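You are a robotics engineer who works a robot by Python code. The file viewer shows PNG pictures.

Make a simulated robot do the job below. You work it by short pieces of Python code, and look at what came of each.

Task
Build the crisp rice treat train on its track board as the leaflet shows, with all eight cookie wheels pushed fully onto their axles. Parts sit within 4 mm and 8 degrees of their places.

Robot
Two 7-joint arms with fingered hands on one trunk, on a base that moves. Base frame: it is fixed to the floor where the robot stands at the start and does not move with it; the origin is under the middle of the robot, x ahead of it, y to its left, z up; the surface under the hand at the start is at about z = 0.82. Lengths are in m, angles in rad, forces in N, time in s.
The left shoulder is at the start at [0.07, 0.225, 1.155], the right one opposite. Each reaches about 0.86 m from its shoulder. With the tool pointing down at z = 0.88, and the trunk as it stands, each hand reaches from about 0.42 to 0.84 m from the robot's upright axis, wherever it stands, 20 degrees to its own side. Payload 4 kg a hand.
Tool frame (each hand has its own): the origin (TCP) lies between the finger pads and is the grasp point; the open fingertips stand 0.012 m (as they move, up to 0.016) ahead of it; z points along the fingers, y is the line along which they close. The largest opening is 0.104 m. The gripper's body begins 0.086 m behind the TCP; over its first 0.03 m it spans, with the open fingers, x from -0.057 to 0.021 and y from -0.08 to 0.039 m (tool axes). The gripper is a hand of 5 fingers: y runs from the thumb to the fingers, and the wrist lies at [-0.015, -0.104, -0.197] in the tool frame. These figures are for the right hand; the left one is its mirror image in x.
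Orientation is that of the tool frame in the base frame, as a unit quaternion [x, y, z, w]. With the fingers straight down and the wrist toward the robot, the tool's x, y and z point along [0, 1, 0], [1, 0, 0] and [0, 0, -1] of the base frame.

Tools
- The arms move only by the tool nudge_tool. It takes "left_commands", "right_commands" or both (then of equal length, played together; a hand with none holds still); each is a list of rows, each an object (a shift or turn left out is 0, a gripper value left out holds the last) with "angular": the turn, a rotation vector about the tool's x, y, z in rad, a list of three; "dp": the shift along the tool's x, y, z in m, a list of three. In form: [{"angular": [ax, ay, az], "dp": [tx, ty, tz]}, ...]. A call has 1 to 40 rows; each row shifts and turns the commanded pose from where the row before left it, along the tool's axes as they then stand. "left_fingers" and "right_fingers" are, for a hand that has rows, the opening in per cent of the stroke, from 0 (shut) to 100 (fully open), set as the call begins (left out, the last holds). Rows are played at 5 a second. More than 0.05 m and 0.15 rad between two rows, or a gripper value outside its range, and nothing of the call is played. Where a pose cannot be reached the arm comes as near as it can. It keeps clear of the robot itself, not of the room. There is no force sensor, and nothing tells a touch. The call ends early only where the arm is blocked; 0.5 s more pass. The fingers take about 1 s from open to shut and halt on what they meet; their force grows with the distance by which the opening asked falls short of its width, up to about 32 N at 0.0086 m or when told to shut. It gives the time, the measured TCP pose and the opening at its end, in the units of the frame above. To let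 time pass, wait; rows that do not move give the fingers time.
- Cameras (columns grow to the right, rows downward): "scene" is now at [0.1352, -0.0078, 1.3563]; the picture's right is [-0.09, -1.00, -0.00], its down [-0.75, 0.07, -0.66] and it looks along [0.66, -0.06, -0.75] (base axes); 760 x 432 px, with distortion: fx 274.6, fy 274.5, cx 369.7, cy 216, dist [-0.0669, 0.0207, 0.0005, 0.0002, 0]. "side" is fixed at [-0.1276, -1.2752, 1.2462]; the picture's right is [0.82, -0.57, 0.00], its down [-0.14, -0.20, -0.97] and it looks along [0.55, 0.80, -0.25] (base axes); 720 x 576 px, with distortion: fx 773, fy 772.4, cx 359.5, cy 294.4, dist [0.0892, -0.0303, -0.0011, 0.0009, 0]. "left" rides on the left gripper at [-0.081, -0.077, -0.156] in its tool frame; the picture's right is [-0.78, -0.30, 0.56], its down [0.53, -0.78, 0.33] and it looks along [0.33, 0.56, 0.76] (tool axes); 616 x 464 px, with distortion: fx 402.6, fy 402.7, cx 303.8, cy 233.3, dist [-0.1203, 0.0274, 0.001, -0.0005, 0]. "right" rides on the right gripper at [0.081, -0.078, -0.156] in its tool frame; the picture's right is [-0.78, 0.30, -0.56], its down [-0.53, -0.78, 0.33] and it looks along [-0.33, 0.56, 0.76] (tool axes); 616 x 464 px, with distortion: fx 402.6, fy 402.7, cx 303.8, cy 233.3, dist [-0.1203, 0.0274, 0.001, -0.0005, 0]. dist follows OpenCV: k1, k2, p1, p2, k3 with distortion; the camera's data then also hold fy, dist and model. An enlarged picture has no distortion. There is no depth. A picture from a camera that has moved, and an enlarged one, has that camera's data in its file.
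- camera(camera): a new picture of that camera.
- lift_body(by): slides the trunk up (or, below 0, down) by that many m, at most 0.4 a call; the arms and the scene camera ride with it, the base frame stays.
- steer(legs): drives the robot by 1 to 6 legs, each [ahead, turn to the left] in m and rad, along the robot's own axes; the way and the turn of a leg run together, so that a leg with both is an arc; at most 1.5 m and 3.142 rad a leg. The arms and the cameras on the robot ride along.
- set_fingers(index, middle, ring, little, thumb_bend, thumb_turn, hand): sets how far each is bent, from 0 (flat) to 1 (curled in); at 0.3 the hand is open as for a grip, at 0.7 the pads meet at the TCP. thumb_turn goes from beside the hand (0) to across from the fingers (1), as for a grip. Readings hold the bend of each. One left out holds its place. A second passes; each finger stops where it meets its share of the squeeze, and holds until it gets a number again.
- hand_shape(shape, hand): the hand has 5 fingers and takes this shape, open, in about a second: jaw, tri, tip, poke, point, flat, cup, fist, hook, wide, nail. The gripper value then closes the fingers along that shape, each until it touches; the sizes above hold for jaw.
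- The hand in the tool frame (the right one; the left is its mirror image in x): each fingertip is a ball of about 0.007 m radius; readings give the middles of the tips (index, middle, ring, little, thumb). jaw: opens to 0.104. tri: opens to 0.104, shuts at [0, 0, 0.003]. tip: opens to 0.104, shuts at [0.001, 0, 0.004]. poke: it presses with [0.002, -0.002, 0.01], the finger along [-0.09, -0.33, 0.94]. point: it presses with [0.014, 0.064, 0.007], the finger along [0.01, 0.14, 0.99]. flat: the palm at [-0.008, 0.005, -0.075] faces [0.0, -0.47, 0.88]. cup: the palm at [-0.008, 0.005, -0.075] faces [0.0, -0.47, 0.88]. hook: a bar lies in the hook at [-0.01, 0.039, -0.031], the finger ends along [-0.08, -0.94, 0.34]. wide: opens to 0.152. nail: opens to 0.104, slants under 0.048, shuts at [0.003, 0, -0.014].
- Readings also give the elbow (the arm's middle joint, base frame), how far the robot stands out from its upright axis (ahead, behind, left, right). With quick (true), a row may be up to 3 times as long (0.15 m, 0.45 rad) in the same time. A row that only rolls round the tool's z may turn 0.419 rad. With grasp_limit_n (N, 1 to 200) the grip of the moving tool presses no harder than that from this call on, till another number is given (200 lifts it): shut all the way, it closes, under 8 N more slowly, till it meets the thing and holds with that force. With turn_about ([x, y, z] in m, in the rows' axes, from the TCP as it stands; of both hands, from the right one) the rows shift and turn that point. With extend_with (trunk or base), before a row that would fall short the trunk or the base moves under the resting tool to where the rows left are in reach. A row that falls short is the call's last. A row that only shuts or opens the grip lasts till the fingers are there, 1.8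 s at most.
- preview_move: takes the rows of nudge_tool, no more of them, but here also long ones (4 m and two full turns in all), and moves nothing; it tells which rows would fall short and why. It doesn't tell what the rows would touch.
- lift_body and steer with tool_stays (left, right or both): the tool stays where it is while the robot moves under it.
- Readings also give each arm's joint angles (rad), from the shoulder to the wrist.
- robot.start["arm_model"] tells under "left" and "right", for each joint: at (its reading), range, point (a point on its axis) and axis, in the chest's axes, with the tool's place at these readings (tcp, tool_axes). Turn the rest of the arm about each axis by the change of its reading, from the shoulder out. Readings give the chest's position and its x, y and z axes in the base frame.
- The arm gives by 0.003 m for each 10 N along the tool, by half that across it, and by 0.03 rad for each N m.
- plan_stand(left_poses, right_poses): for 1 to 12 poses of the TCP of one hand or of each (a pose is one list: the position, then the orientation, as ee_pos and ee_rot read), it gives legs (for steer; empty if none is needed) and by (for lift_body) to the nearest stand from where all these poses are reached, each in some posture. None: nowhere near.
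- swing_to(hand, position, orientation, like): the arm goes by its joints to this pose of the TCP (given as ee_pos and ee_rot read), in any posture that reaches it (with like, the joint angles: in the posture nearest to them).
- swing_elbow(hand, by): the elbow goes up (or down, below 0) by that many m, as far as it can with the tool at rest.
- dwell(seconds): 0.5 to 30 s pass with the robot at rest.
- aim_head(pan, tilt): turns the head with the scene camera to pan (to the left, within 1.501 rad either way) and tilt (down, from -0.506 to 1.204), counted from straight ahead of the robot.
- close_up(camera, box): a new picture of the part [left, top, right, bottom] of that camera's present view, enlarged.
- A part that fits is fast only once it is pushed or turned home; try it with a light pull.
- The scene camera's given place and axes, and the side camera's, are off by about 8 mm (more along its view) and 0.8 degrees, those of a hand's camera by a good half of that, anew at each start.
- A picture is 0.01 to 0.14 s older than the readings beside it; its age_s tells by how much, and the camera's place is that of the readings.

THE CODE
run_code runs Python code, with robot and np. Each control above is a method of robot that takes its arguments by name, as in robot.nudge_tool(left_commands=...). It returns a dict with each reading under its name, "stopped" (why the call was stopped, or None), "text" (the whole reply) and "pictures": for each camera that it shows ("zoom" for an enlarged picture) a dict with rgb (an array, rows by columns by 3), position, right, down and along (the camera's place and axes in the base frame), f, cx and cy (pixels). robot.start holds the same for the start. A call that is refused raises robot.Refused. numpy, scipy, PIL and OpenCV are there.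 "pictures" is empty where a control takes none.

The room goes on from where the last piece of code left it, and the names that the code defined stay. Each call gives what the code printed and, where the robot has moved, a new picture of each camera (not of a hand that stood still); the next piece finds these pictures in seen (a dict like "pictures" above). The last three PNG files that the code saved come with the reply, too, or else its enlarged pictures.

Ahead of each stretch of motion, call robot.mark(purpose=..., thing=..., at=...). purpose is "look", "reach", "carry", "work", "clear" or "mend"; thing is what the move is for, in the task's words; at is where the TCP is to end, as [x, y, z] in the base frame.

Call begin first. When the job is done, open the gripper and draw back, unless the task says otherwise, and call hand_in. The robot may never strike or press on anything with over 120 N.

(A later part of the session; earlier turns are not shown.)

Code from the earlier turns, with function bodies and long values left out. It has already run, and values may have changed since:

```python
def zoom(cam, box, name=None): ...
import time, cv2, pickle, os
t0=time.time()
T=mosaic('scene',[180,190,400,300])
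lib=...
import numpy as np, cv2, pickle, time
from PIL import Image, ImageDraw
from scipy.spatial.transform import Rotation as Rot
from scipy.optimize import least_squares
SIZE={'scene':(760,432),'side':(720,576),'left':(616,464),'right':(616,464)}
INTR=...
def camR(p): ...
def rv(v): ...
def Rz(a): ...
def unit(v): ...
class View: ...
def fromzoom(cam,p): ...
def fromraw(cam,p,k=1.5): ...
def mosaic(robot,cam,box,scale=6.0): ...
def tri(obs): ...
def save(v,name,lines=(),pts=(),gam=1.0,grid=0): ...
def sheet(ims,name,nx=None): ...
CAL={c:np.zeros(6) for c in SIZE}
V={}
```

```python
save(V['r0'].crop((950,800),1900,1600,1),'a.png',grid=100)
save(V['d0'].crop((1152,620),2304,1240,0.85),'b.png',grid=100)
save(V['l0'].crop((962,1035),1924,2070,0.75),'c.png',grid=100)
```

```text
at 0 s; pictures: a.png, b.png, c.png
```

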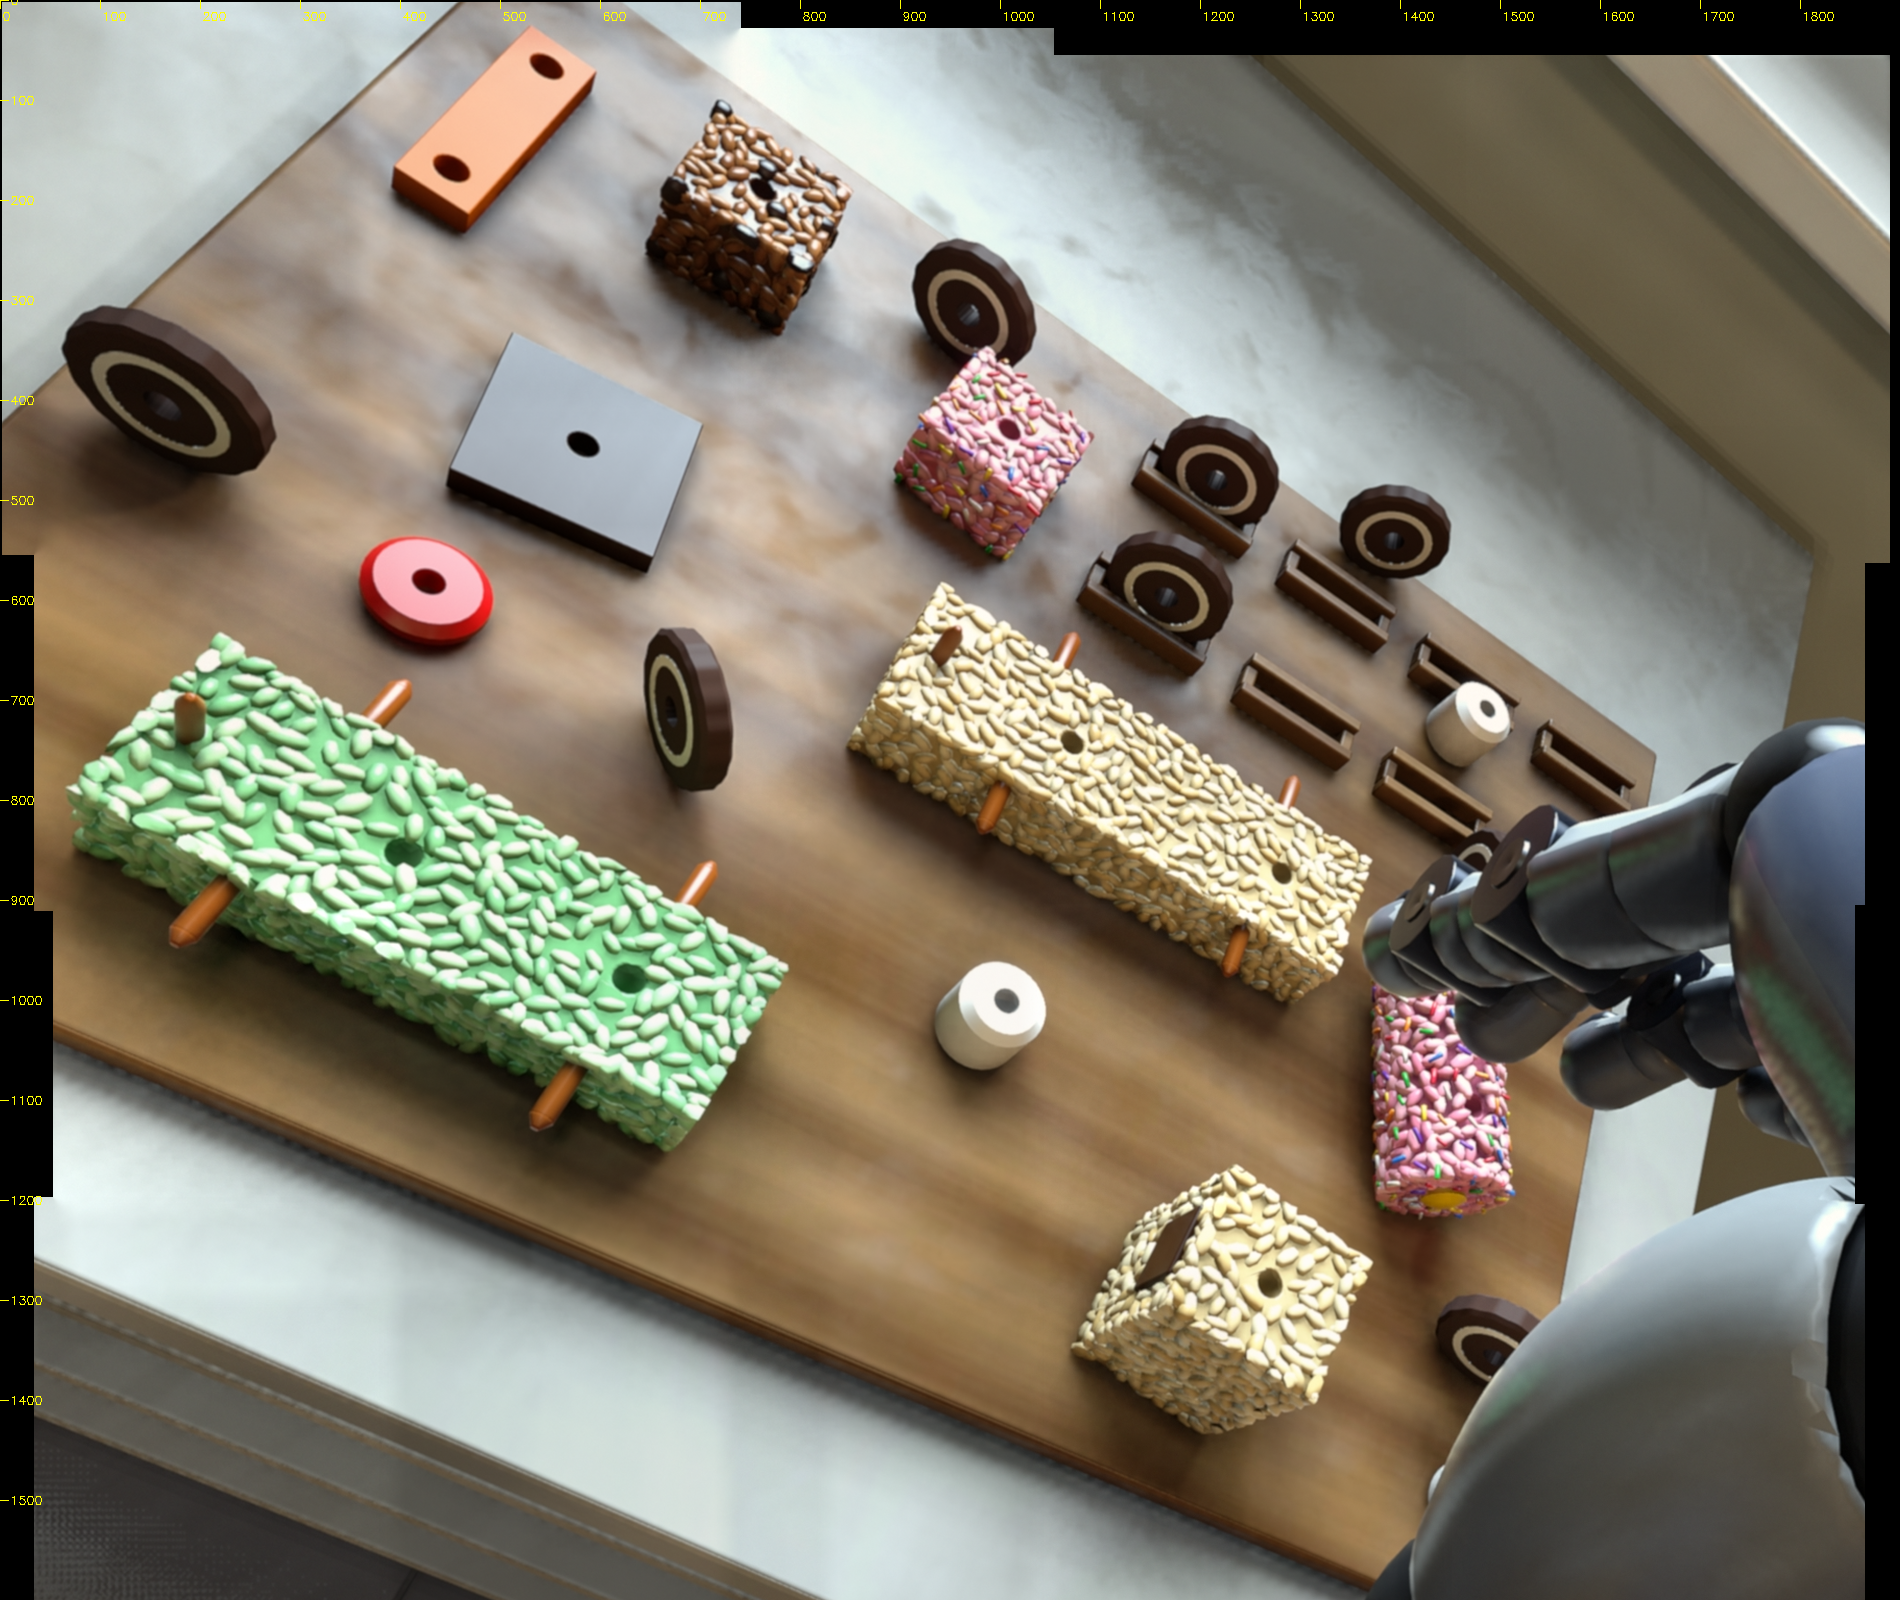

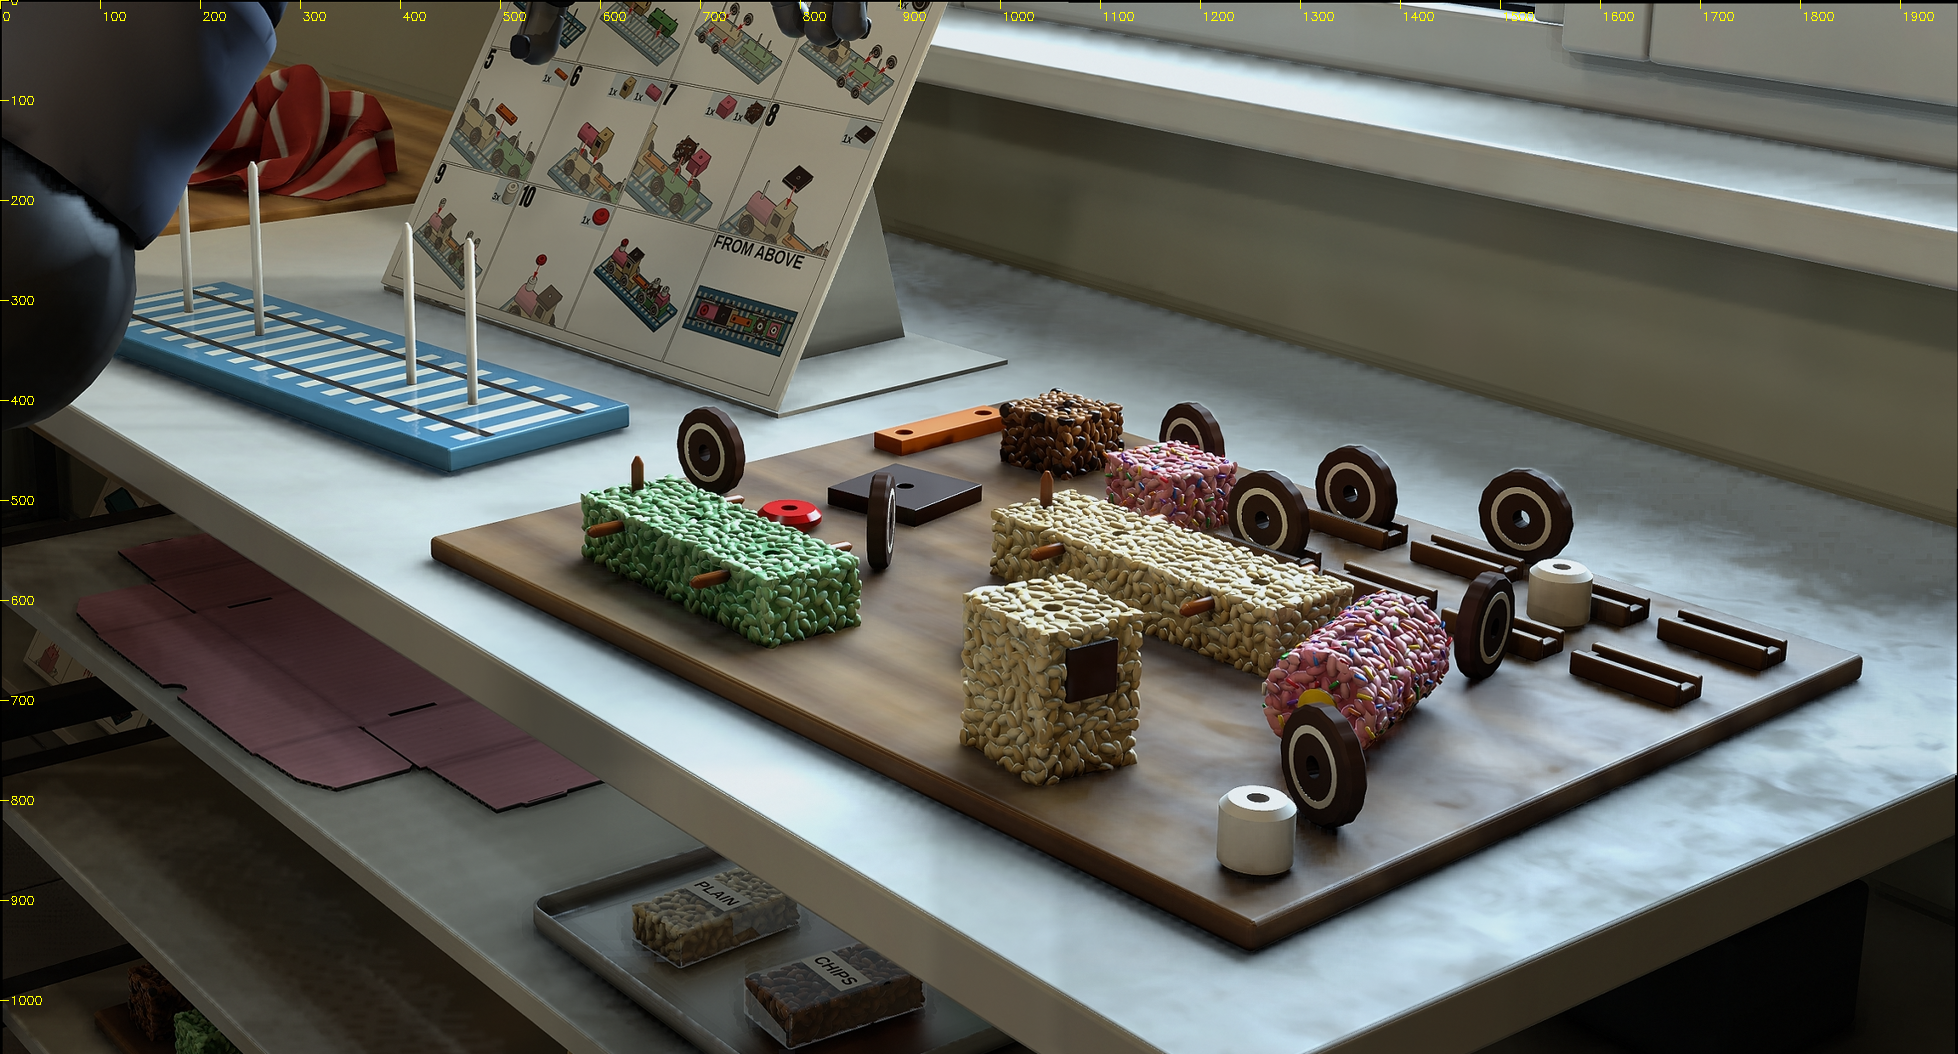

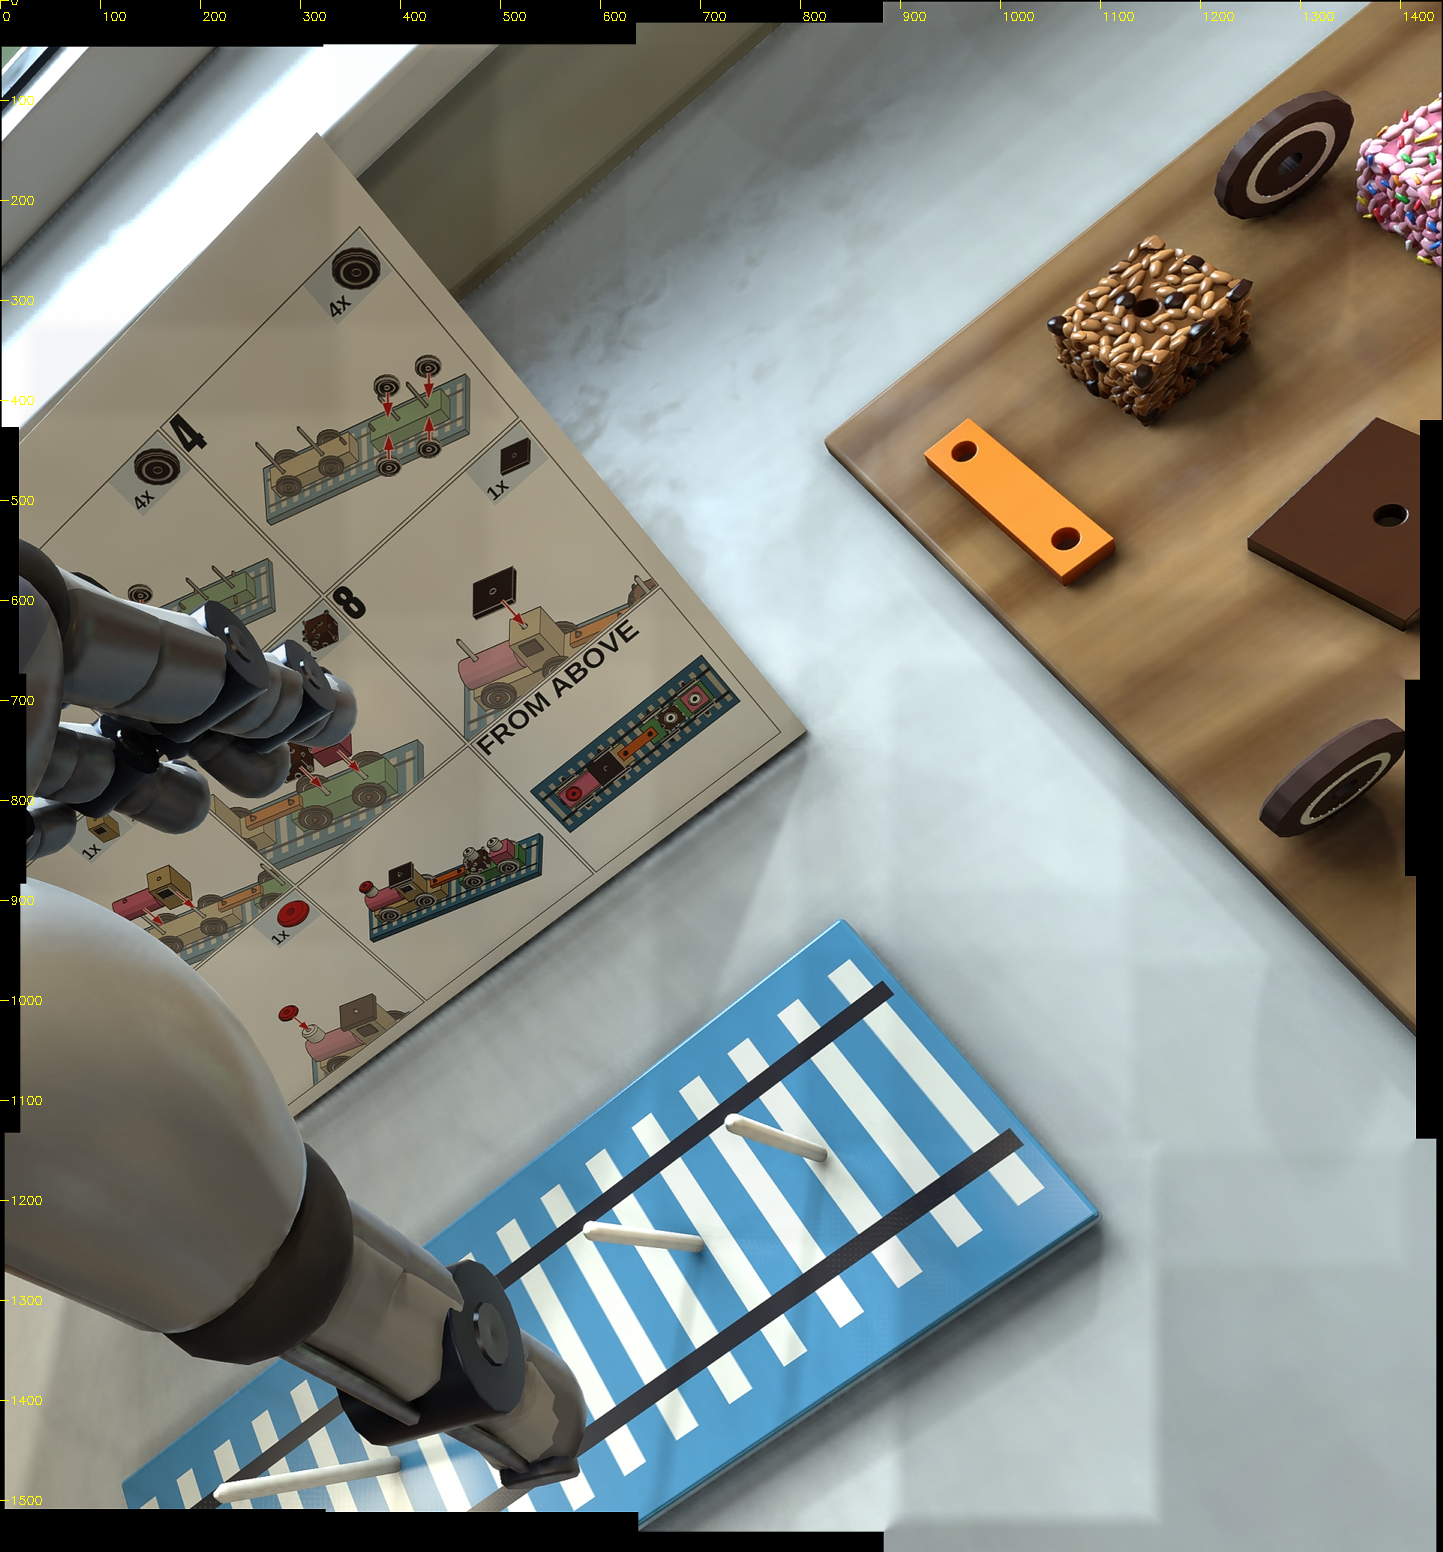

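```python
OBS=[]  # (view key, point name, uv, sigma px)
def add(vk,d,off=(0,0),k=1.0,sig=1.5):
    for n,uv in d.items():
        OBS[:]=[o for o in OBS if not(o[0]==vk and o[1]==n)]
        OBS.append((vk,n,np.array(uv,float)/k+off,sig))
add('s0',dict(t1=(255,618),b1=(400,825),t2=(531,589),b2=(627,782),t3=(1010,536),b3=(1038,703),t4=(1170,508),b4=(1181,676),
  bFL=(257,724),bNL=(201,1011),bFR=(1289,540),bNR=(1369,771),rf1=(1298,586),rf2=(1301,597),rn1=(1338,703),rn2=(1341,714),
  tf1=(1257,567),tf2=(1279,564),tn1=(1317,750),tn2=(1341,745),lfR=(1311,412)),off=(0,10))
add('s0',dict(cpF=(144,313),cpN=(179,392),choc=(301,280),pink=(519,294),roof=(372,468),rFL=(286,446),rFR=(393,418),rNR=(457,497),rNL=(347,527),
  red=(408,580),g1=(592,693),g2=(736,682),gp=(478,675),e1=(741,418),e2=(910,400),ep=(655,400),mA=(880,571),mB=(876,228),mC=(1460,642),cab=(1228,594),
  W1=(265,581),W2=(576,552),W3=(421,258),W4=(610,234),W5=(716,184),W6=(669,314),W8=(1350,574),
  gNL=(569,800),gNR=(787,781),gFL=(488,623),gFR=(689,607),eNL=(758,497),eNR=(950,475),eFL=(667,367),eFR=(845,350),trNL=(298,922),trNR=(1539,741),trFR=(959,179),trFL=(51,268)),off=(1400,0))
add('r0',dict(cpF=(546,66),cpN=(451,168),choc=(763,188),pink=(1010,430),roof=(583,444),rFL=(513,333),rFR=(703,425),rNR=(652,558),rNL=(449,469),red=(429,581),
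  g1=(404,852),g2=(629,978),gp=(190,697),e1=(1072,742),e2=(1282,873),ep=(958,629),mA=(1007,1000),mB=(1487,708),cab=(1270,1283),
  W1=(163,405),W2=(671,712),W3=(968,314),W4=(1217,480),W5=(1394,541),W6=(1166,597),gNL=(175,942),gNR=(535,1126),gFL=(407,683),gFR=(713,864),eNL=(983,830),eNR=(1228,973),eFL=(1075,635),eFR=(1294,777),trFR=(1654,754)))
add('d0',dict(t2=(252,162),b2=(260,333),t3=(407,223),b3=(412,382),t4=(470,239),b4=(473,403),b1=(189,311),bNR=(450,449),bFR=(628,405),cpN=(904,432),cpF=(983,412),roof=(905,486),
  rNL=(828,484),rNR=(914,509),rFR=(981,485),rFL=(897,463),red=(789,508),gp=(637,456),ep=(1047,471),mB=(1562,566),mC=(1258,797),cab=(1053,607),W1=(704,453),W4=(1350,493),W5=(1521,517),W6=(1261,519),W8=(1313,767),
  gNL=(587,532),gNR=(691,583),eNL=(1031,555),eNR=(1180,610),lfR=(771,396),trNL=(432,539),trNR=(1252,923),trFR=(1861,657)),k=.85,sig=2)
add('l0',dict(cpF=(964,451),cpN=(1066,538),choc=(1145,307),roof=(1390,515),rFL=(1248,539),rFR=(1377,418),W3=(1290,163),t4=(728,1122),b4=(822,1156),t3=(587,1229),b3=(698,1245),t2=(216,1495),b2=(397,1464),
  bFR=(842,920),bNR=(1099,1215),rf1=(883,981),rf2=(894,993),rn1=(1011,1128),rn2=(1024,1143),tf1=(828,974),tf2=(850,959),tn1=(1019,1206),tn2=(1044,1188),lfR=(781,732),trFL=(826,441)),k=.75,sig=2)
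lib2=r'''
from scipy.sparse import lil_matrix
PT={}
FIX={}
LEVEL=[['b1','b2','b3','b4','bFL','bNL','bFR','bNR','rf1','rf2','rn1','rn2','tf1','tf2','tn1','tn2'],['trNL','trNR','trFR','trFL'],['mA','mB','mC'],['g1','g2','e1','e2'],['roof','rFL','rFR','rNR','rNL'],['cpF','cpN'],['gp','ep'],['gNL','gNR','gFL','gFR','eNL','eNR','eFL','eFR']]
VERT=[('t1','b1'),('t2','b2'),('t3','b3'),('t4','b4')]
def ba(verbose=True,thr=3):
    names=sorted({o[1] for o in OBS}-set(FIX)); cams=list(CAL); vks=sorted({o[0] for o in OBS})
    for n in names:
        if n not in PT:
            ob=[(V[o[0]],o[2]) for o in OBS if o[1]==n]
            PT[n]=tri(ob)[0] if len(ob)>1 else ob[0][0].onz(ob[0][1],0.84)
    ix={n:i for i,n in enumerate(names)}; nc=6*len(cams); nv=6*len(vks)
    x0=np.r_[np.concatenate([CAL[c] for c in cams]),np.concatenate([V[k].d for k in vks]),np.concatenate([PT[n] for n in names])]
    byv={k:[o for o in OBS if o[0]==k] for k in vks}
    def res(x,det=False):
        cal={c:x[6*i:6*i+6] for i,c in enumerate(cams)}; P=x[nc+nv:].reshape(-1,3); r=[]; D=[]
        for j,k in enumerate(vks):
            V[k].d=x[nc+6*j:nc+6*j+6].copy(); ob=byv[k]
            e=(V[k].proj(np.array([FIX[o[1]] if o[1] in FIX else P[ix[o[1]]] for o in ob]),cal)-np.array([o[2] for o in ob]))/np.array([o[3] for o in ob])[:,None]
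            r.append(e.ravel()); D+=[(k,o[1],ee*o[3]) for o,ee in zip(ob,e) if np.linalg.norm(ee)>thr]
            s={'side':(1e-5,1e-5),'scene':(3e-4,5e-4)}.get(V[k].cam,(4e-4,1.2e-3))
            r.append(V[k].d/np.r_[[s[0]]*3,[s[1]]*3])
        for c in cams:
            s=(0.006,0.010) if c in('scene','side') else (0.0035,0.006)
            r.append(cal[c]/np.r_[[s[0]]*3,[s[1]]*3])
        for L in LEVEL:
            z=np.array([P[ix[n],2] for n in L if n in ix])
            if len(z)>1: r.append((z-z.mean())/0.0004)
        for a,b in VERT: r.append((P[ix[a],:2]-P[ix[b],:2])/0.0004)
        r.append((P[:,2]-0.85)/1.0)
        return D if det else np.concatenate(r)
    s=least_squares(res,x0,x_scale=0.001,loss='soft_l1',f_scale=2,max_nfev=40); x=s.x
    D=res(x,True)
    for i,c in enumerate(cams): CAL[c]=x[6*i:6*i+6].copy()
    for n in names: PT[n]=x[nc+nv+3*ix[n]:nc+nv+3*ix[n]+3].copy()
    if verbose:
        print('cost',s.cost,'n',len(s.fun)-len(x)); 
        for c in cams: print(c,np.round(CAL[c]*1000,1))
        for d in D: print('outlier',d)
'''
open('lib2.py','w').write(lib2); exec(lib2)
ba()
for n in sorted(PT): print(n,PT[n])
```

```text
cost 22.03793067798053 n 240
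scene [-5.7 -0.8  1.8  1.7  0.9 -6.7]
side [ 3.1 -2.2 -0.8 -0.  -3.8 -3.9]
left [ 3.4  3.   0.5  4.7 -2.5 -0.6]
right [ 2.1 -1.6 -1.1  0.8  0.7  8.9]
W1 [ 0.5868 -0.1986  0.8525]
W2 [ 0.592  -0.3337  0.853 ]
W3 [ 0.7986 -0.3296  0.8525]
W4 [ 0.8109 -0.4323  0.8531]
W5 [ 0.8489 -0.505   0.8535]
W6 [ 0.7454 -0.437   0.853 ]
W8 [ 0.5546 -0.6538  0.8526]
b1 [0.5134 0.2999 0.8341]
b2 [0.5266 0.2184 0.8342]
b3 [0.5526 0.0615 0.8342]
b4 [0.5618 0.004  0.8341]
bFL [0.5667 0.3692 0.8341]
bFR [ 0.6351 -0.0459  0.834 ]
bNL [0.4402 0.3474 0.8341]
bNR [ 0.5087 -0.067   0.8341]
cab [ 0.5163 -0.5502  0.8909]
choc [ 0.7753 -0.26    0.8611]
cpF [ 0.7817 -0.186   0.8396]
cpN [ 0.7215 -0.1917  0.8396]
e1 [ 0.6599 -0.4325  0.8611]
e2 [ 0.6659 -0.5149  0.8611]
eFL [ 0.7021 -0.4168  0.8565]
eFR [ 0.7086 -0.5064  0.8565]
eNL [ 0.6152 -0.4228  0.8564]
eNR [ 0.6217 -0.5128  0.8565]
ep [ 0.6561 -0.3846  0.8786]
g1 [ 0.5111 -0.3073  0.8612]
g2 [ 0.5121 -0.3654  0.8611]
gFL [ 0.5537 -0.2817  0.8565]
gFR [ 0.5555 -0.366   0.8566]
gNL [ 0.4663 -0.2832  0.8565]
gNR [ 0.4682 -0.3674  0.8564]
gp [ 0.5097 -0.2572  0.8786]
lfR [ 0.7218 -0.0639  0.8294]
mA [ 0.5685 -0.4538  0.8567]
mB [ 0.8006 -0.5677  0.8568]
mC [ 0.5123 -0.6676  0.8567]
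pink [ 0.7563 -0.3633  0.8609]
rFL [ 0.6829 -0.2344  0.8389]
rFR [ 0.6968 -0.2884  0.8391]
rNL [ 0.6287 -0.2483  0.8392]
rNR [ 0.6427 -0.3021  0.8392]
red [ 0.5936 -0.2646  0.8397]
rf1 [ 0.6072 -0.0473  0.8341]
rf2 [ 0.6013 -0.0483  0.834 ]
rn1 [ 0.543  -0.0581  0.8341]
rn2 [ 0.5371 -0.059   0.8341]
roof [ 0.6634 -0.2684  0.8393]
t1 [0.5135 0.2998 0.9524]
t2 [0.5265 0.2183 0.9447]
t3 [0.5527 0.0614 0.9304]
t4 [0.5621 0.0041 0.9308]
tf1 [ 0.6195 -0.0309  0.8341]
tf2 [ 0.6205 -0.0407  0.8341]
tn1 [ 0.5203 -0.0472  0.8341]
tn2 [ 0.5221 -0.057   0.8341]
trFL [ 0.8359 -0.1486  0.8294]
trFR [ 0.8782 -0.6675  0.8294]
trNL [ 0.4392 -0.1801  0.8293]
trNR [ 0.4808 -0.6982  0.8295]
at 0 s; pictures: none, as the robot has not moved
```

```python
V['d0h']=mosaic(robot,'side',[255,60,420,225],5)
V['s0h']=mosaic(robot,'scene',[615,85,760,215],5)
V['s0l']=mosaic(robot,'scene',[295,0,385,140],5)
st=robot.start
def toolR(st,h): return Rot.from_quat(st[h+'_ee_rot']).as_matrix()
def tips(st,h): return np.array(st[h+'_ee_pos'])+np.array(st[h+'_fingertips'])@toolR(st,h).T
P=list(tips(st,'right'))+list(tips(st,'left'))
sheet([save(V['d0h'],None,pts=P,gam=0.7),save(V['s0h'],None,pts=P,gam=0.7)],'a.png')
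Pb=np.array([0.62,-0.60,0.855])
sheet([save(V[k].around(Pb,0.11,600),None,grid=100) for k in('s0','r0','d0')],'b.png')
save(V['s0l'],'c.png',pts=P,gam=0.7)
```

```text
at 0 s; pictures: b.png, c.png
```

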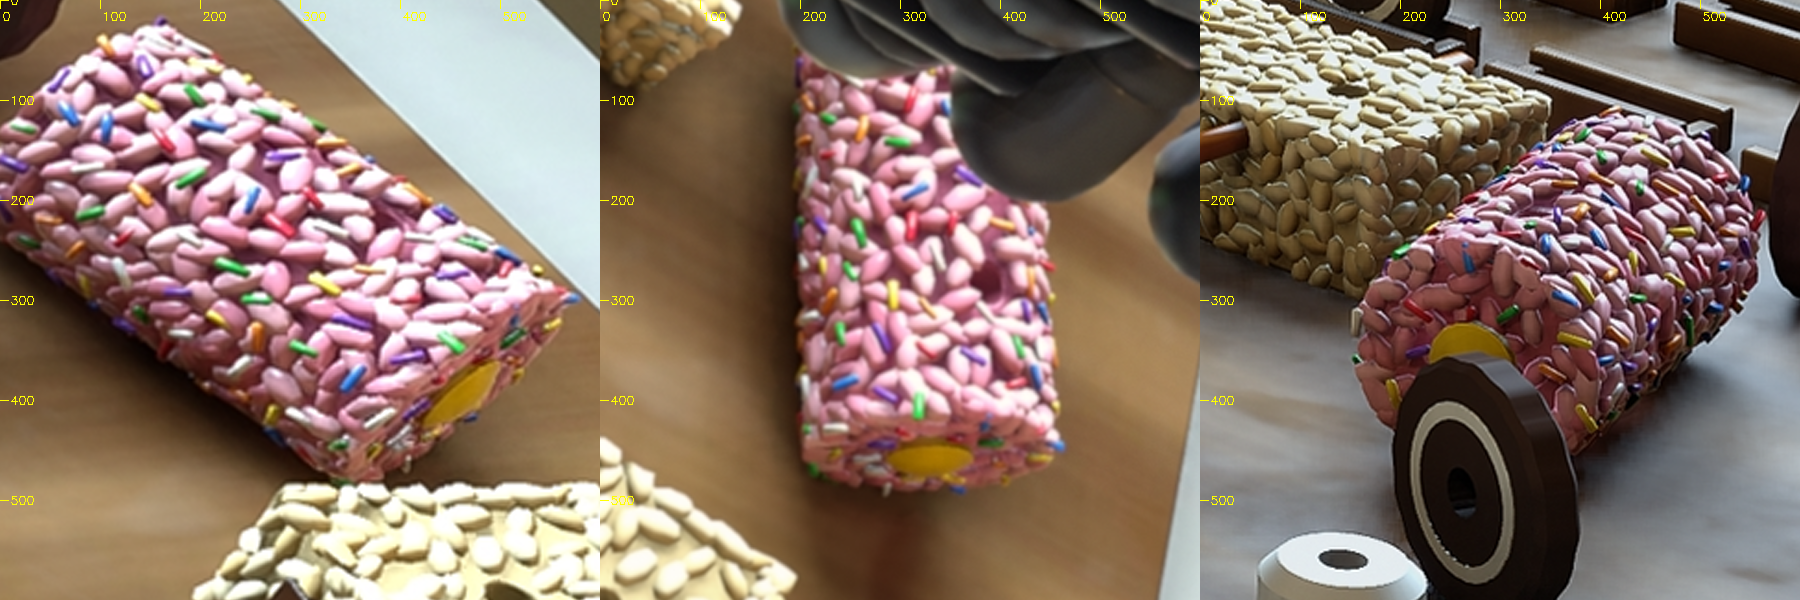

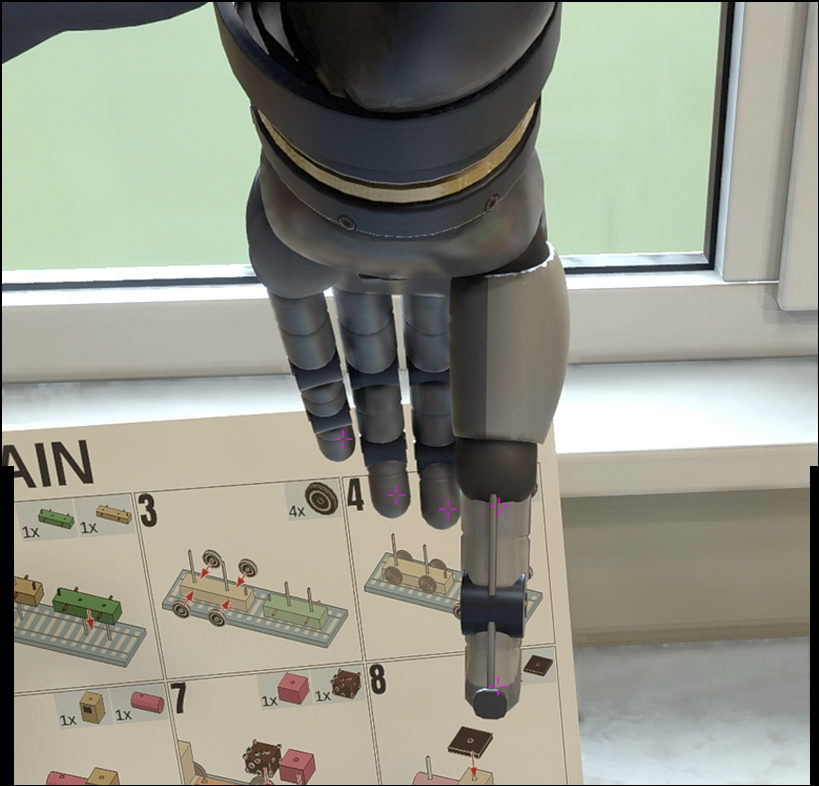

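View /workdir/runs/start0/a.png

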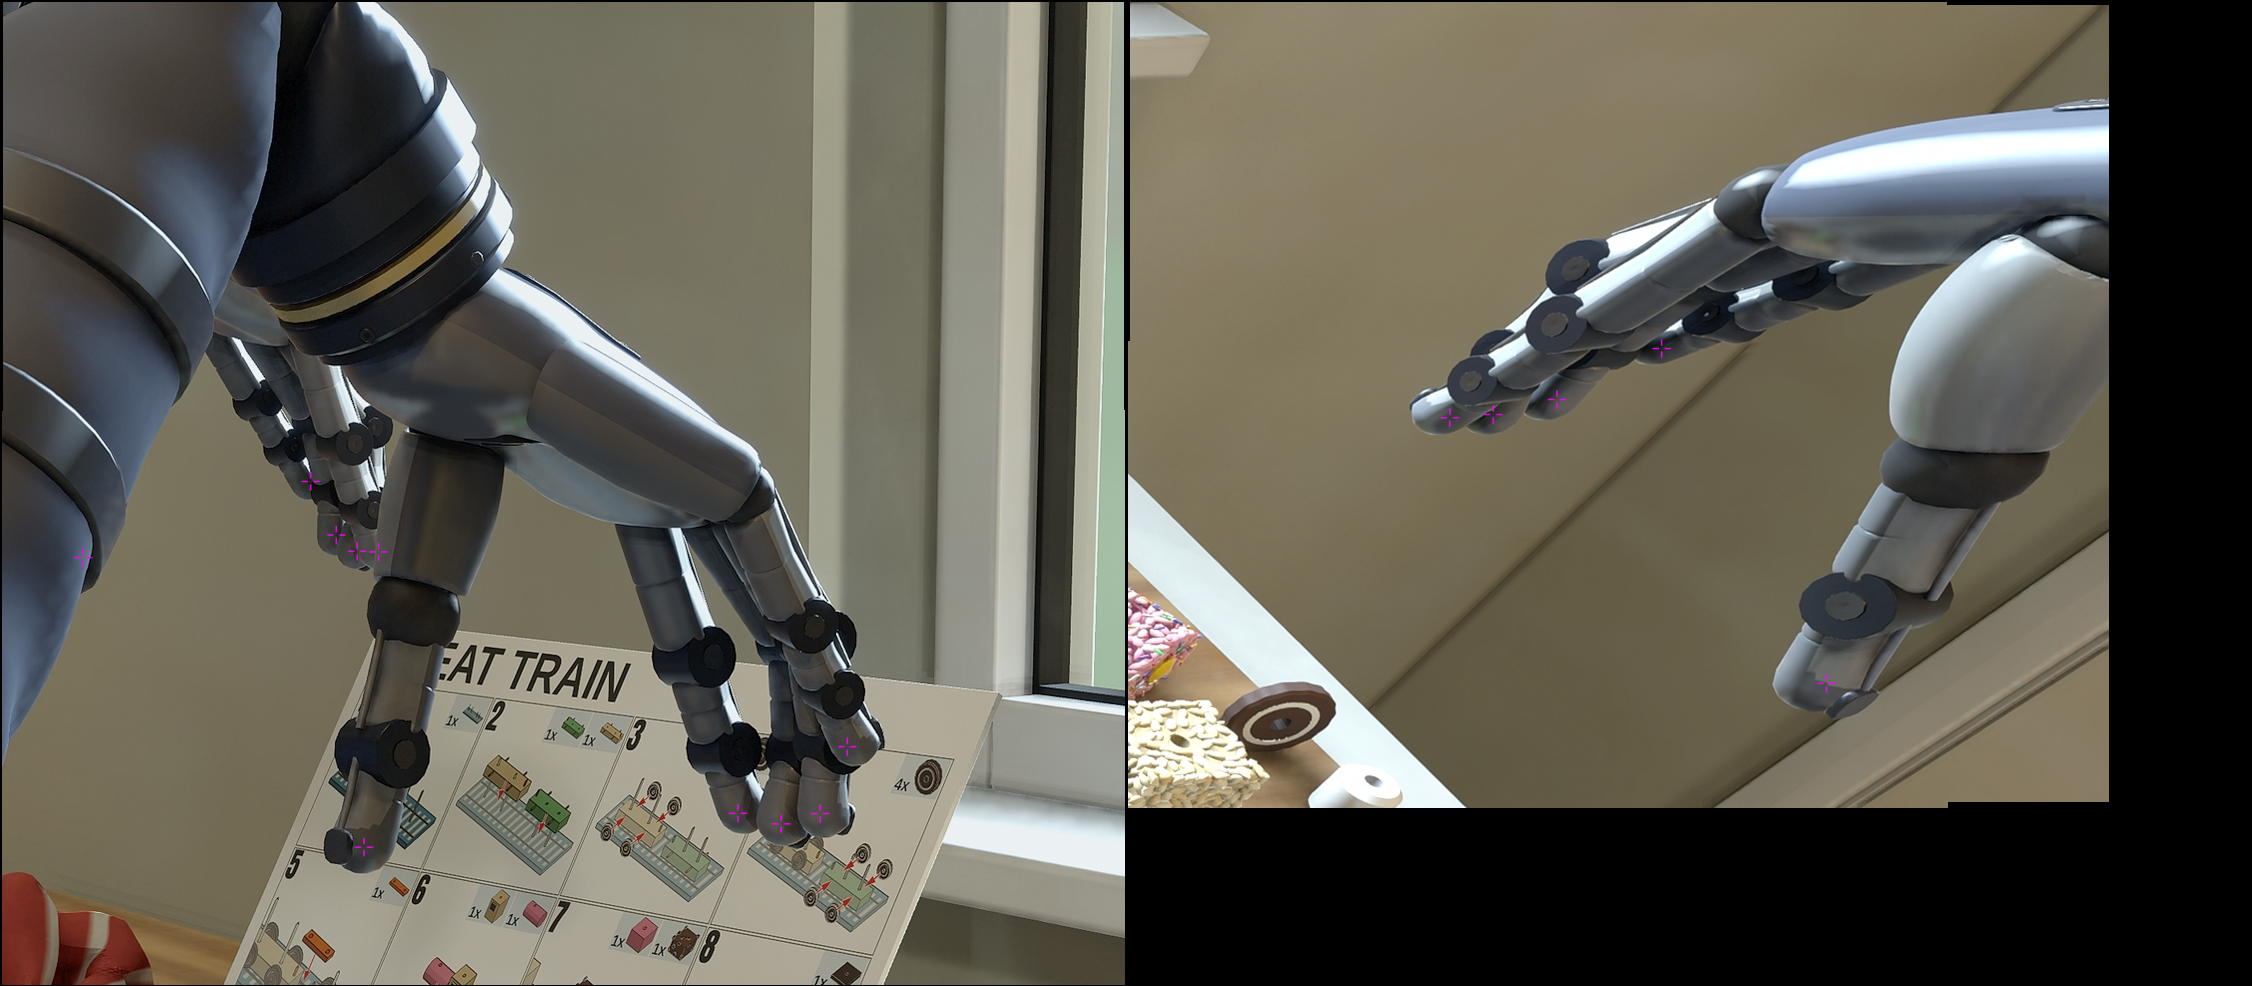

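```python
tr=tips(st,'right'); tl=tips(st,'left')
for i in range(5): FIX['R0_%d'%i]=tr[i]; FIX['L0_%d'%i]=tl[i]
V['d0h'].d=V['d0'].d
# same picture pose as d0/s0: express in those mosaics' pixel frames
def xfer(a,b,uv): return (np.array(uv)-[V[a].cx,V[a].cy])/V[a].f*V[b].f+[V[b].cx,V[b].cy]
add('d0',{n:xfer('d0h','d0',uv) for n,uv in dict(R0_4=(364,843),R0_0=(737,809),R0_1=(781,821),R0_2=(824,813),R0_3=(852,741)).items()},sig=3)
add('s0',{n:xfer('s0h','s0',np.array(uv)-[1126,0]) for n,uv in dict(R0_0=(1440,411),R0_1=(1490,412),R0_2=(1551,398),R0_3=(1660,345),R0_4=(1812,682)).items()},sig=5)
add('s0',{n:xfer('s0l','s0',uv) for n,uv in dict(L0_1=(439,508),L0_2=(389,497),L0_3=(336,443),L0_4=(492,690)).items()},sig=4)
ba()
for n in ['t1','t4','b1','b4','g1','e2','mC','W5']: print(n,PT[n])
lib3=r'''
AM=robot.start['arm_model']
def fk(h,q,full=False):
    m=AM[h]; R=np.eye(3); t=np.zeros(3); A=[]; O=[]
    for i in range(7):
        a=unit(m['axis'][i]); p=np.array(m['point'][i]); A.append(R@a); O.append(R@p+t)
        Ri=rv(a*(q[i]-m['at'][i])); t=R@(p-Ri@p)+t; R=R@Ri
    P=R@np.array(m['tcp'])+t; Rt=R@np.array(m['tool_axes']).T
    return (P,Rt,np.array(A),np.array(O)) if full else (P,Rt)
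def tochest(P,R,base):
    # base=(x,y,heading,chest z)
    B=Rz(base[2]); return B.T@(np.asarray(P)-[base[0],base[1],base[3]]),B.T@R
def ik(h,P,R,q0,base,it=60,mid=0.0):
    P,R=tochest(P,R,base); lim=np.array(AM[h]['range']); q=np.clip(np.array(q0,float),lim[:,0],lim[:,1]); c=lim.mean(1); w=(lim[:,1]-lim[:,0])/2
    for k in range(it):
        p,r,A,O=fk(h,q,True); e=np.r_[P-p,0.3*Rot.from_matrix(R@r.T).as_rotvec()]
        if np.linalg.norm(e)<2e-4 and (mid==0 or k>25): break
        J=np.r_[np.cross(A,p-O).T,0.3*A.T]
        for rep in range(2):
            Ji=J.T@np.linalg.inv(J@J.T+2e-4*np.eye(6)); dq=Ji@e
            if mid and k<25: dq+=(np.eye(7)-Ji@J)@(-mid*((q-c)/w)**5/w)
            bad=((q<=lim[:,0]+1e-6)&(dq<0))|((q>=lim[:,1]-1e-6)&(dq>0))
            if not bad.any(): break
            J=J.copy(); J[:,bad]=0
        n=np.abs(dq).max()
        q=np.clip(q+dq*min(1,0.3/max(n,1e-9)),lim[:,0],lim[:,1])
    p,r=fk(h,q); err=np.linalg.norm(np.r_[P-p,0.3*Rot.from_matrix(R@r.T).as_rotvec()])
    return q,err,np.minimum(q-lim[:,0],lim[:,1]-q).min()
def down(yaw,lean=0,pitch=0):
    """tool pointing down, its y at heading yaw (deg); lean about tool y, pitch about tool x (deg)"""
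    return Rz(np.radians(yaw))@np.array([[0,1,0],[1,0,0],[0,0,-1.]])@rv([0,np.radians(lean),0])@rv([np.radians(pitch),0,0])
def quat(R): return Rot.from_matrix(R).as_quat().tolist()
'''
open('lib3.py','w').write(lib3); exec(lib3)
for h in ('left','right'):
    P,R,A,O=fk(h,AM[h]['at'],True); print(h,P,O[1],O[3],O[5],np.linalg.norm(O[3]-O[1]),np.linalg.norm(O[5]-O[3]),(O[5]-P)@R, A[6]@R)
# yaw range of the right hand with the tool down, followed continuously from yaw 0
def yawrange(h,P,base,lean=0,pitch=0):
    q0,e,m=ik(h,P,down(0,lean,pitch),AM[h]['at'],base,mid=0.5); out=[]
    if e>2e-3: return None
    for sg in(-1,1):
        q=q0; last=0
        for y in range(10,300,10):
            q,e,m=ik(h,P,down(sg*y,lean,pitch),q,base,mid=0.5)
            if e>2e-3: break
            last=sg*y
        out.append(last)
    return out
for base in [(0,0,0,1.154),(0,0,0,1.30),(0.08,0,0.5,1.154),(0.08,0,0.5,1.3)]:
    print(base,[yawrange('right',P,base) for P in ([0.66,-0.47,0.85],[0.51,-0.33,0.85],[0.85,-0.5,0.85],[0.56,0.03,0.85],[0.52,0.26,0.85])])
```

```text
cost 28.556415869215517 n 268
scene [-4.2 -1.6  1.7  0.9  1.2 -4.4]
side [ 1.  -0.6  1.4  1.1 -2.2 -3.4]
left [ 4.6  2.1 -0.1  5.2 -1.9  1.9]
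right [ 2.8 -0.2 -0.7  0.3 -0.2 11. ]
t1 [0.5142 0.2981 0.9531]
t4 [0.5618 0.0023 0.9314]
b1 [0.5141 0.2983 0.8349]
b4 [0.5616 0.0023 0.8349]
g1 [ 0.5101 -0.3085  0.8617]
e2 [ 0.664  -0.5158  0.8616]
mC [ 0.5104 -0.668   0.8571]
W5 [ 0.8465 -0.5062  0.854 ]
left [ 0.5443 -0.013  -0.003 ] [0.0698 0.2252 0.    ] [0.3635 0.297  0.1339] [0.4398 0.002  0.1942] 0.33067225465708483 0.3106167735329179 [ 0.015  -0.1045 -0.1972] [-0.     -0.6018 -0.7986]
right [ 0.3996 -0.4612 -0.039 ] [ 0.0698 -0.2248  0.0001] [ 0.1046 -0.5443 -0.0775] [ 0.2951 -0.4762  0.1582] 0.3306252410207061 0.31061608136089797 [-0.015  -0.1045 -0.1972] [-0.      0.6018  0.7986]
(0, 0, 0, 1.154) [[-110, 50], [-140, 200], None, [-110, 150], None]
(0, 0, 0, 1.3) [[-80, 20], [-210, 190], None, [-80, 120], None]
(0.08, 0, 0.5, 1.154) [[-180, 160], [-20, 220], [-90, 10], [-60, 270], [-90, 250]]
(0.08, 0, 0.5, 1.3) [[-180, 90], [-280, 230], None, [-90, 270], [-90, 190]]
at 0 s; pictures: none, as the robot has not moved
```

```python
lib4=r'''
from scipy.ndimage import map_coordinates
def frame(n):
    n=unit(n); a=np.cross([0,0,1.],n) if abs(n[2])<0.9 else np.cross([0,1.,0],n); a=unit(a); return a,np.cross(n,a),n
def circ(c,n,r,N=48):
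    a,b,n=frame(n); t=np.linspace(0,2*np.pi,N+1); return np.asarray(c)+r*(np.outer(np.cos(t),a)+np.outer(np.sin(t),b))
def gray(v):
    if not hasattr(v,'g'): v.g=v.rgb.astype(np.float32).mean(2)
    return v.g
def samp(v,P,g=None):
    q=v.proj(P); g=gray(v) if g is None else g
    return map_coordinates(g,[q[...,1],q[...,0]],order=1,cval=0)
RR=0.0146
def ringpts(v,c,n,r,w):
    a,b,n=frame(n); t=np.linspace(0,2*np.pi,72,endpoint=False); s=np.arange(-w,w+1e-9,0.0001)
    D=np.outer(np.cos(t),a)+np.outer(np.sin(t),b); P=c+D[:,None,:]*(r+s)[None,:,None]
    I=samp(v,P); out=[]
    for i in range(len(t)):
        p=I[i]; k=p.argmax(); lo=max(p[:k+1].min(),p[k:].min()); hi=p[k]
        if hi-lo<18 or hi<1.45*lo: continue
        th=(hi+lo)/2; i0=k; i1=k
        while i0>0 and p[i0]>th: i0-=1
        while i1<len(p)-1 and p[i1]>th: i1+=1
        if p[i0]>th or p[i1]>th: continue
        e0=i0+(th-p[i0])/(p[i0+1]-p[i0]); e1=i1-(th-p[i1])/(p[i1-1]-p[i1])
        if not 0.001<(e1-e0)*1e-4<0.0036: continue
        out.append(v.proj(c+D[i]*(r-w+(e0+e1)/2*1e-4)))
    return np.array(out)
def fitring(views,c,n,tilt=False,freeR=False,ws=(0.007,0.005,0.004,0.0035),side=None,T=0.008):
    """c: centre of the face with normal n. side[i]=1: that view sees the opposite face"""
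    c=np.array(c,float); n=unit(n); r=RR; side=side or [0]*len(views)
    for w in ws:
        pts=[ringpts(v,c-n*T*sd,n,r,w) for v,sd in zip(views,side)]; a,b,_=frame(n)
        def un(x): return c+x[:3],unit(n+a*x[3]+(b*x[4] if tilt else 0)),r+(x[5] if freeR else 0)
        def res(x):
            cc,nn,rr=un(x); R=[]
            for v,q,sd in zip(views,pts,side):
                if len(q)<8: continue
                p,M=v.pose(); d=np.c_[(q[:,0]-v.cx)/v.f,(q[:,1]-v.cy)/v.f,np.ones(len(q))]@M.T; c2=cc-nn*T*sd
                X=p+d*(((c2-p)@nn)/(d@nn))[:,None]; e=X-c2; L=np.linalg.norm(e,axis=1)
                Y=c2+e/L[:,None]*rr; tg=v.proj(Y+np.cross(nn,e)*1e-3)-v.proj(Y); tg/=np.linalg.norm(tg,axis=1)[:,None]; dd=q-v.proj(Y)
                R.append((dd[:,0]*tg[:,1]-dd[:,1]*tg[:,0])/0.7)
            return np.concatenate(R+[x/np.array([.01,.01,.01,1,1,.01])])
        s=least_squares(res,np.zeros(6),x_scale=[1e-3]*3+[.02,.02,1e-3],loss='cauchy'); c,n,r=un(s.x)
    return c,n,r,[len(p) for p in pts],np.median(np.abs(s.fun))
def ringsearch(views,c,yaws=range(90,271,5),r=None):
    best=[]
    for y in yaws:
        n=np.array([np.cos(np.radians(y)),np.sin(np.radians(y)),0])
        best.append((sum(np.median(samp(v,circ(c,n,RR)))-np.median(samp(v,circ(c,n,RR-0.004))) for v in views),y))
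    y=np.radians(max(best)[1]); return np.array([np.cos(y),np.sin(y),0])
def hd(v): return np.degrees(np.arctan2(v[1],v[0]))
'''
open('lib4.py','w').write(lib4); exec(lib4)
PT['W7']=V['s0'].onz((2388,329),PT['W4'][2])
WV={'W1':['s0','r0','d0','l0'],'W2':['s0','r0'],'W3':['s0','r0','l0'],'W4':['s0','r0','d0'],'W5':['s0','r0','d0'],'W6':['s0','r0','d0'],'W7':['s0'],'W8':['s0','d0']}
WH={}; ims=[]
for w,ks in WV.items():
    vs=[V[k] for k in ks]; n=ringsearch(vs[:2],PT[w],range(90,251,4))
    c,n,r,cnt,m=fitring(vs,PT[w],n,freeR=len(ks)>1); WH[w]=(c,n); print(w,c,round(hd(n),1),round(r,4),cnt,round(m,2))
    for k in ('s0','d0'): ims.append(save(V[k].around(c,0.065,330),None,lines=[circ(c,n,r),circ(c,n,0.0225),circ(c-n*0.008,n,0.0225),circ(c,n,0.004)],gam=0.6))
sheet(ims,'a.png',6)
raw=fromraw('scene',robot.start['pictures']['scene'],1.0); V['sraw']=raw; save(raw,'b.png',grid=50,gam=0.6)
```

```text
W1 [ 0.5858 -0.1999  0.8531] -171.1 0.0139 [72, 60, 72, 66] 0.85
W2 [ 0.5908 -0.3347  0.8539] 136.2 0.0139 [72, 26] 0.19
W3 [ 0.7966 -0.3311  0.8531] 175.4 0.0139 [72, 57, 72] 0.3
W4 [ 0.8088 -0.4332  0.8535] -175.4 0.0138 [72, 58, 66] 0.3
W5 [ 0.8466 -0.506   0.8534] -167.3 0.0139 [63, 54, 70] 0.3
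W6 [ 0.7437 -0.4382  0.8534] -175.5 0.0138 [72, 57, 63] 0.22
W7 [ 0.7471 -0.6151  0.829 ] 107.5 0.0146 [72] 0.1
W8 [ 0.5526 -0.6537  0.8531] 167.5 0.0139 [70, 71] 0.09
at 0 s; pictures: a.png, b.png
```

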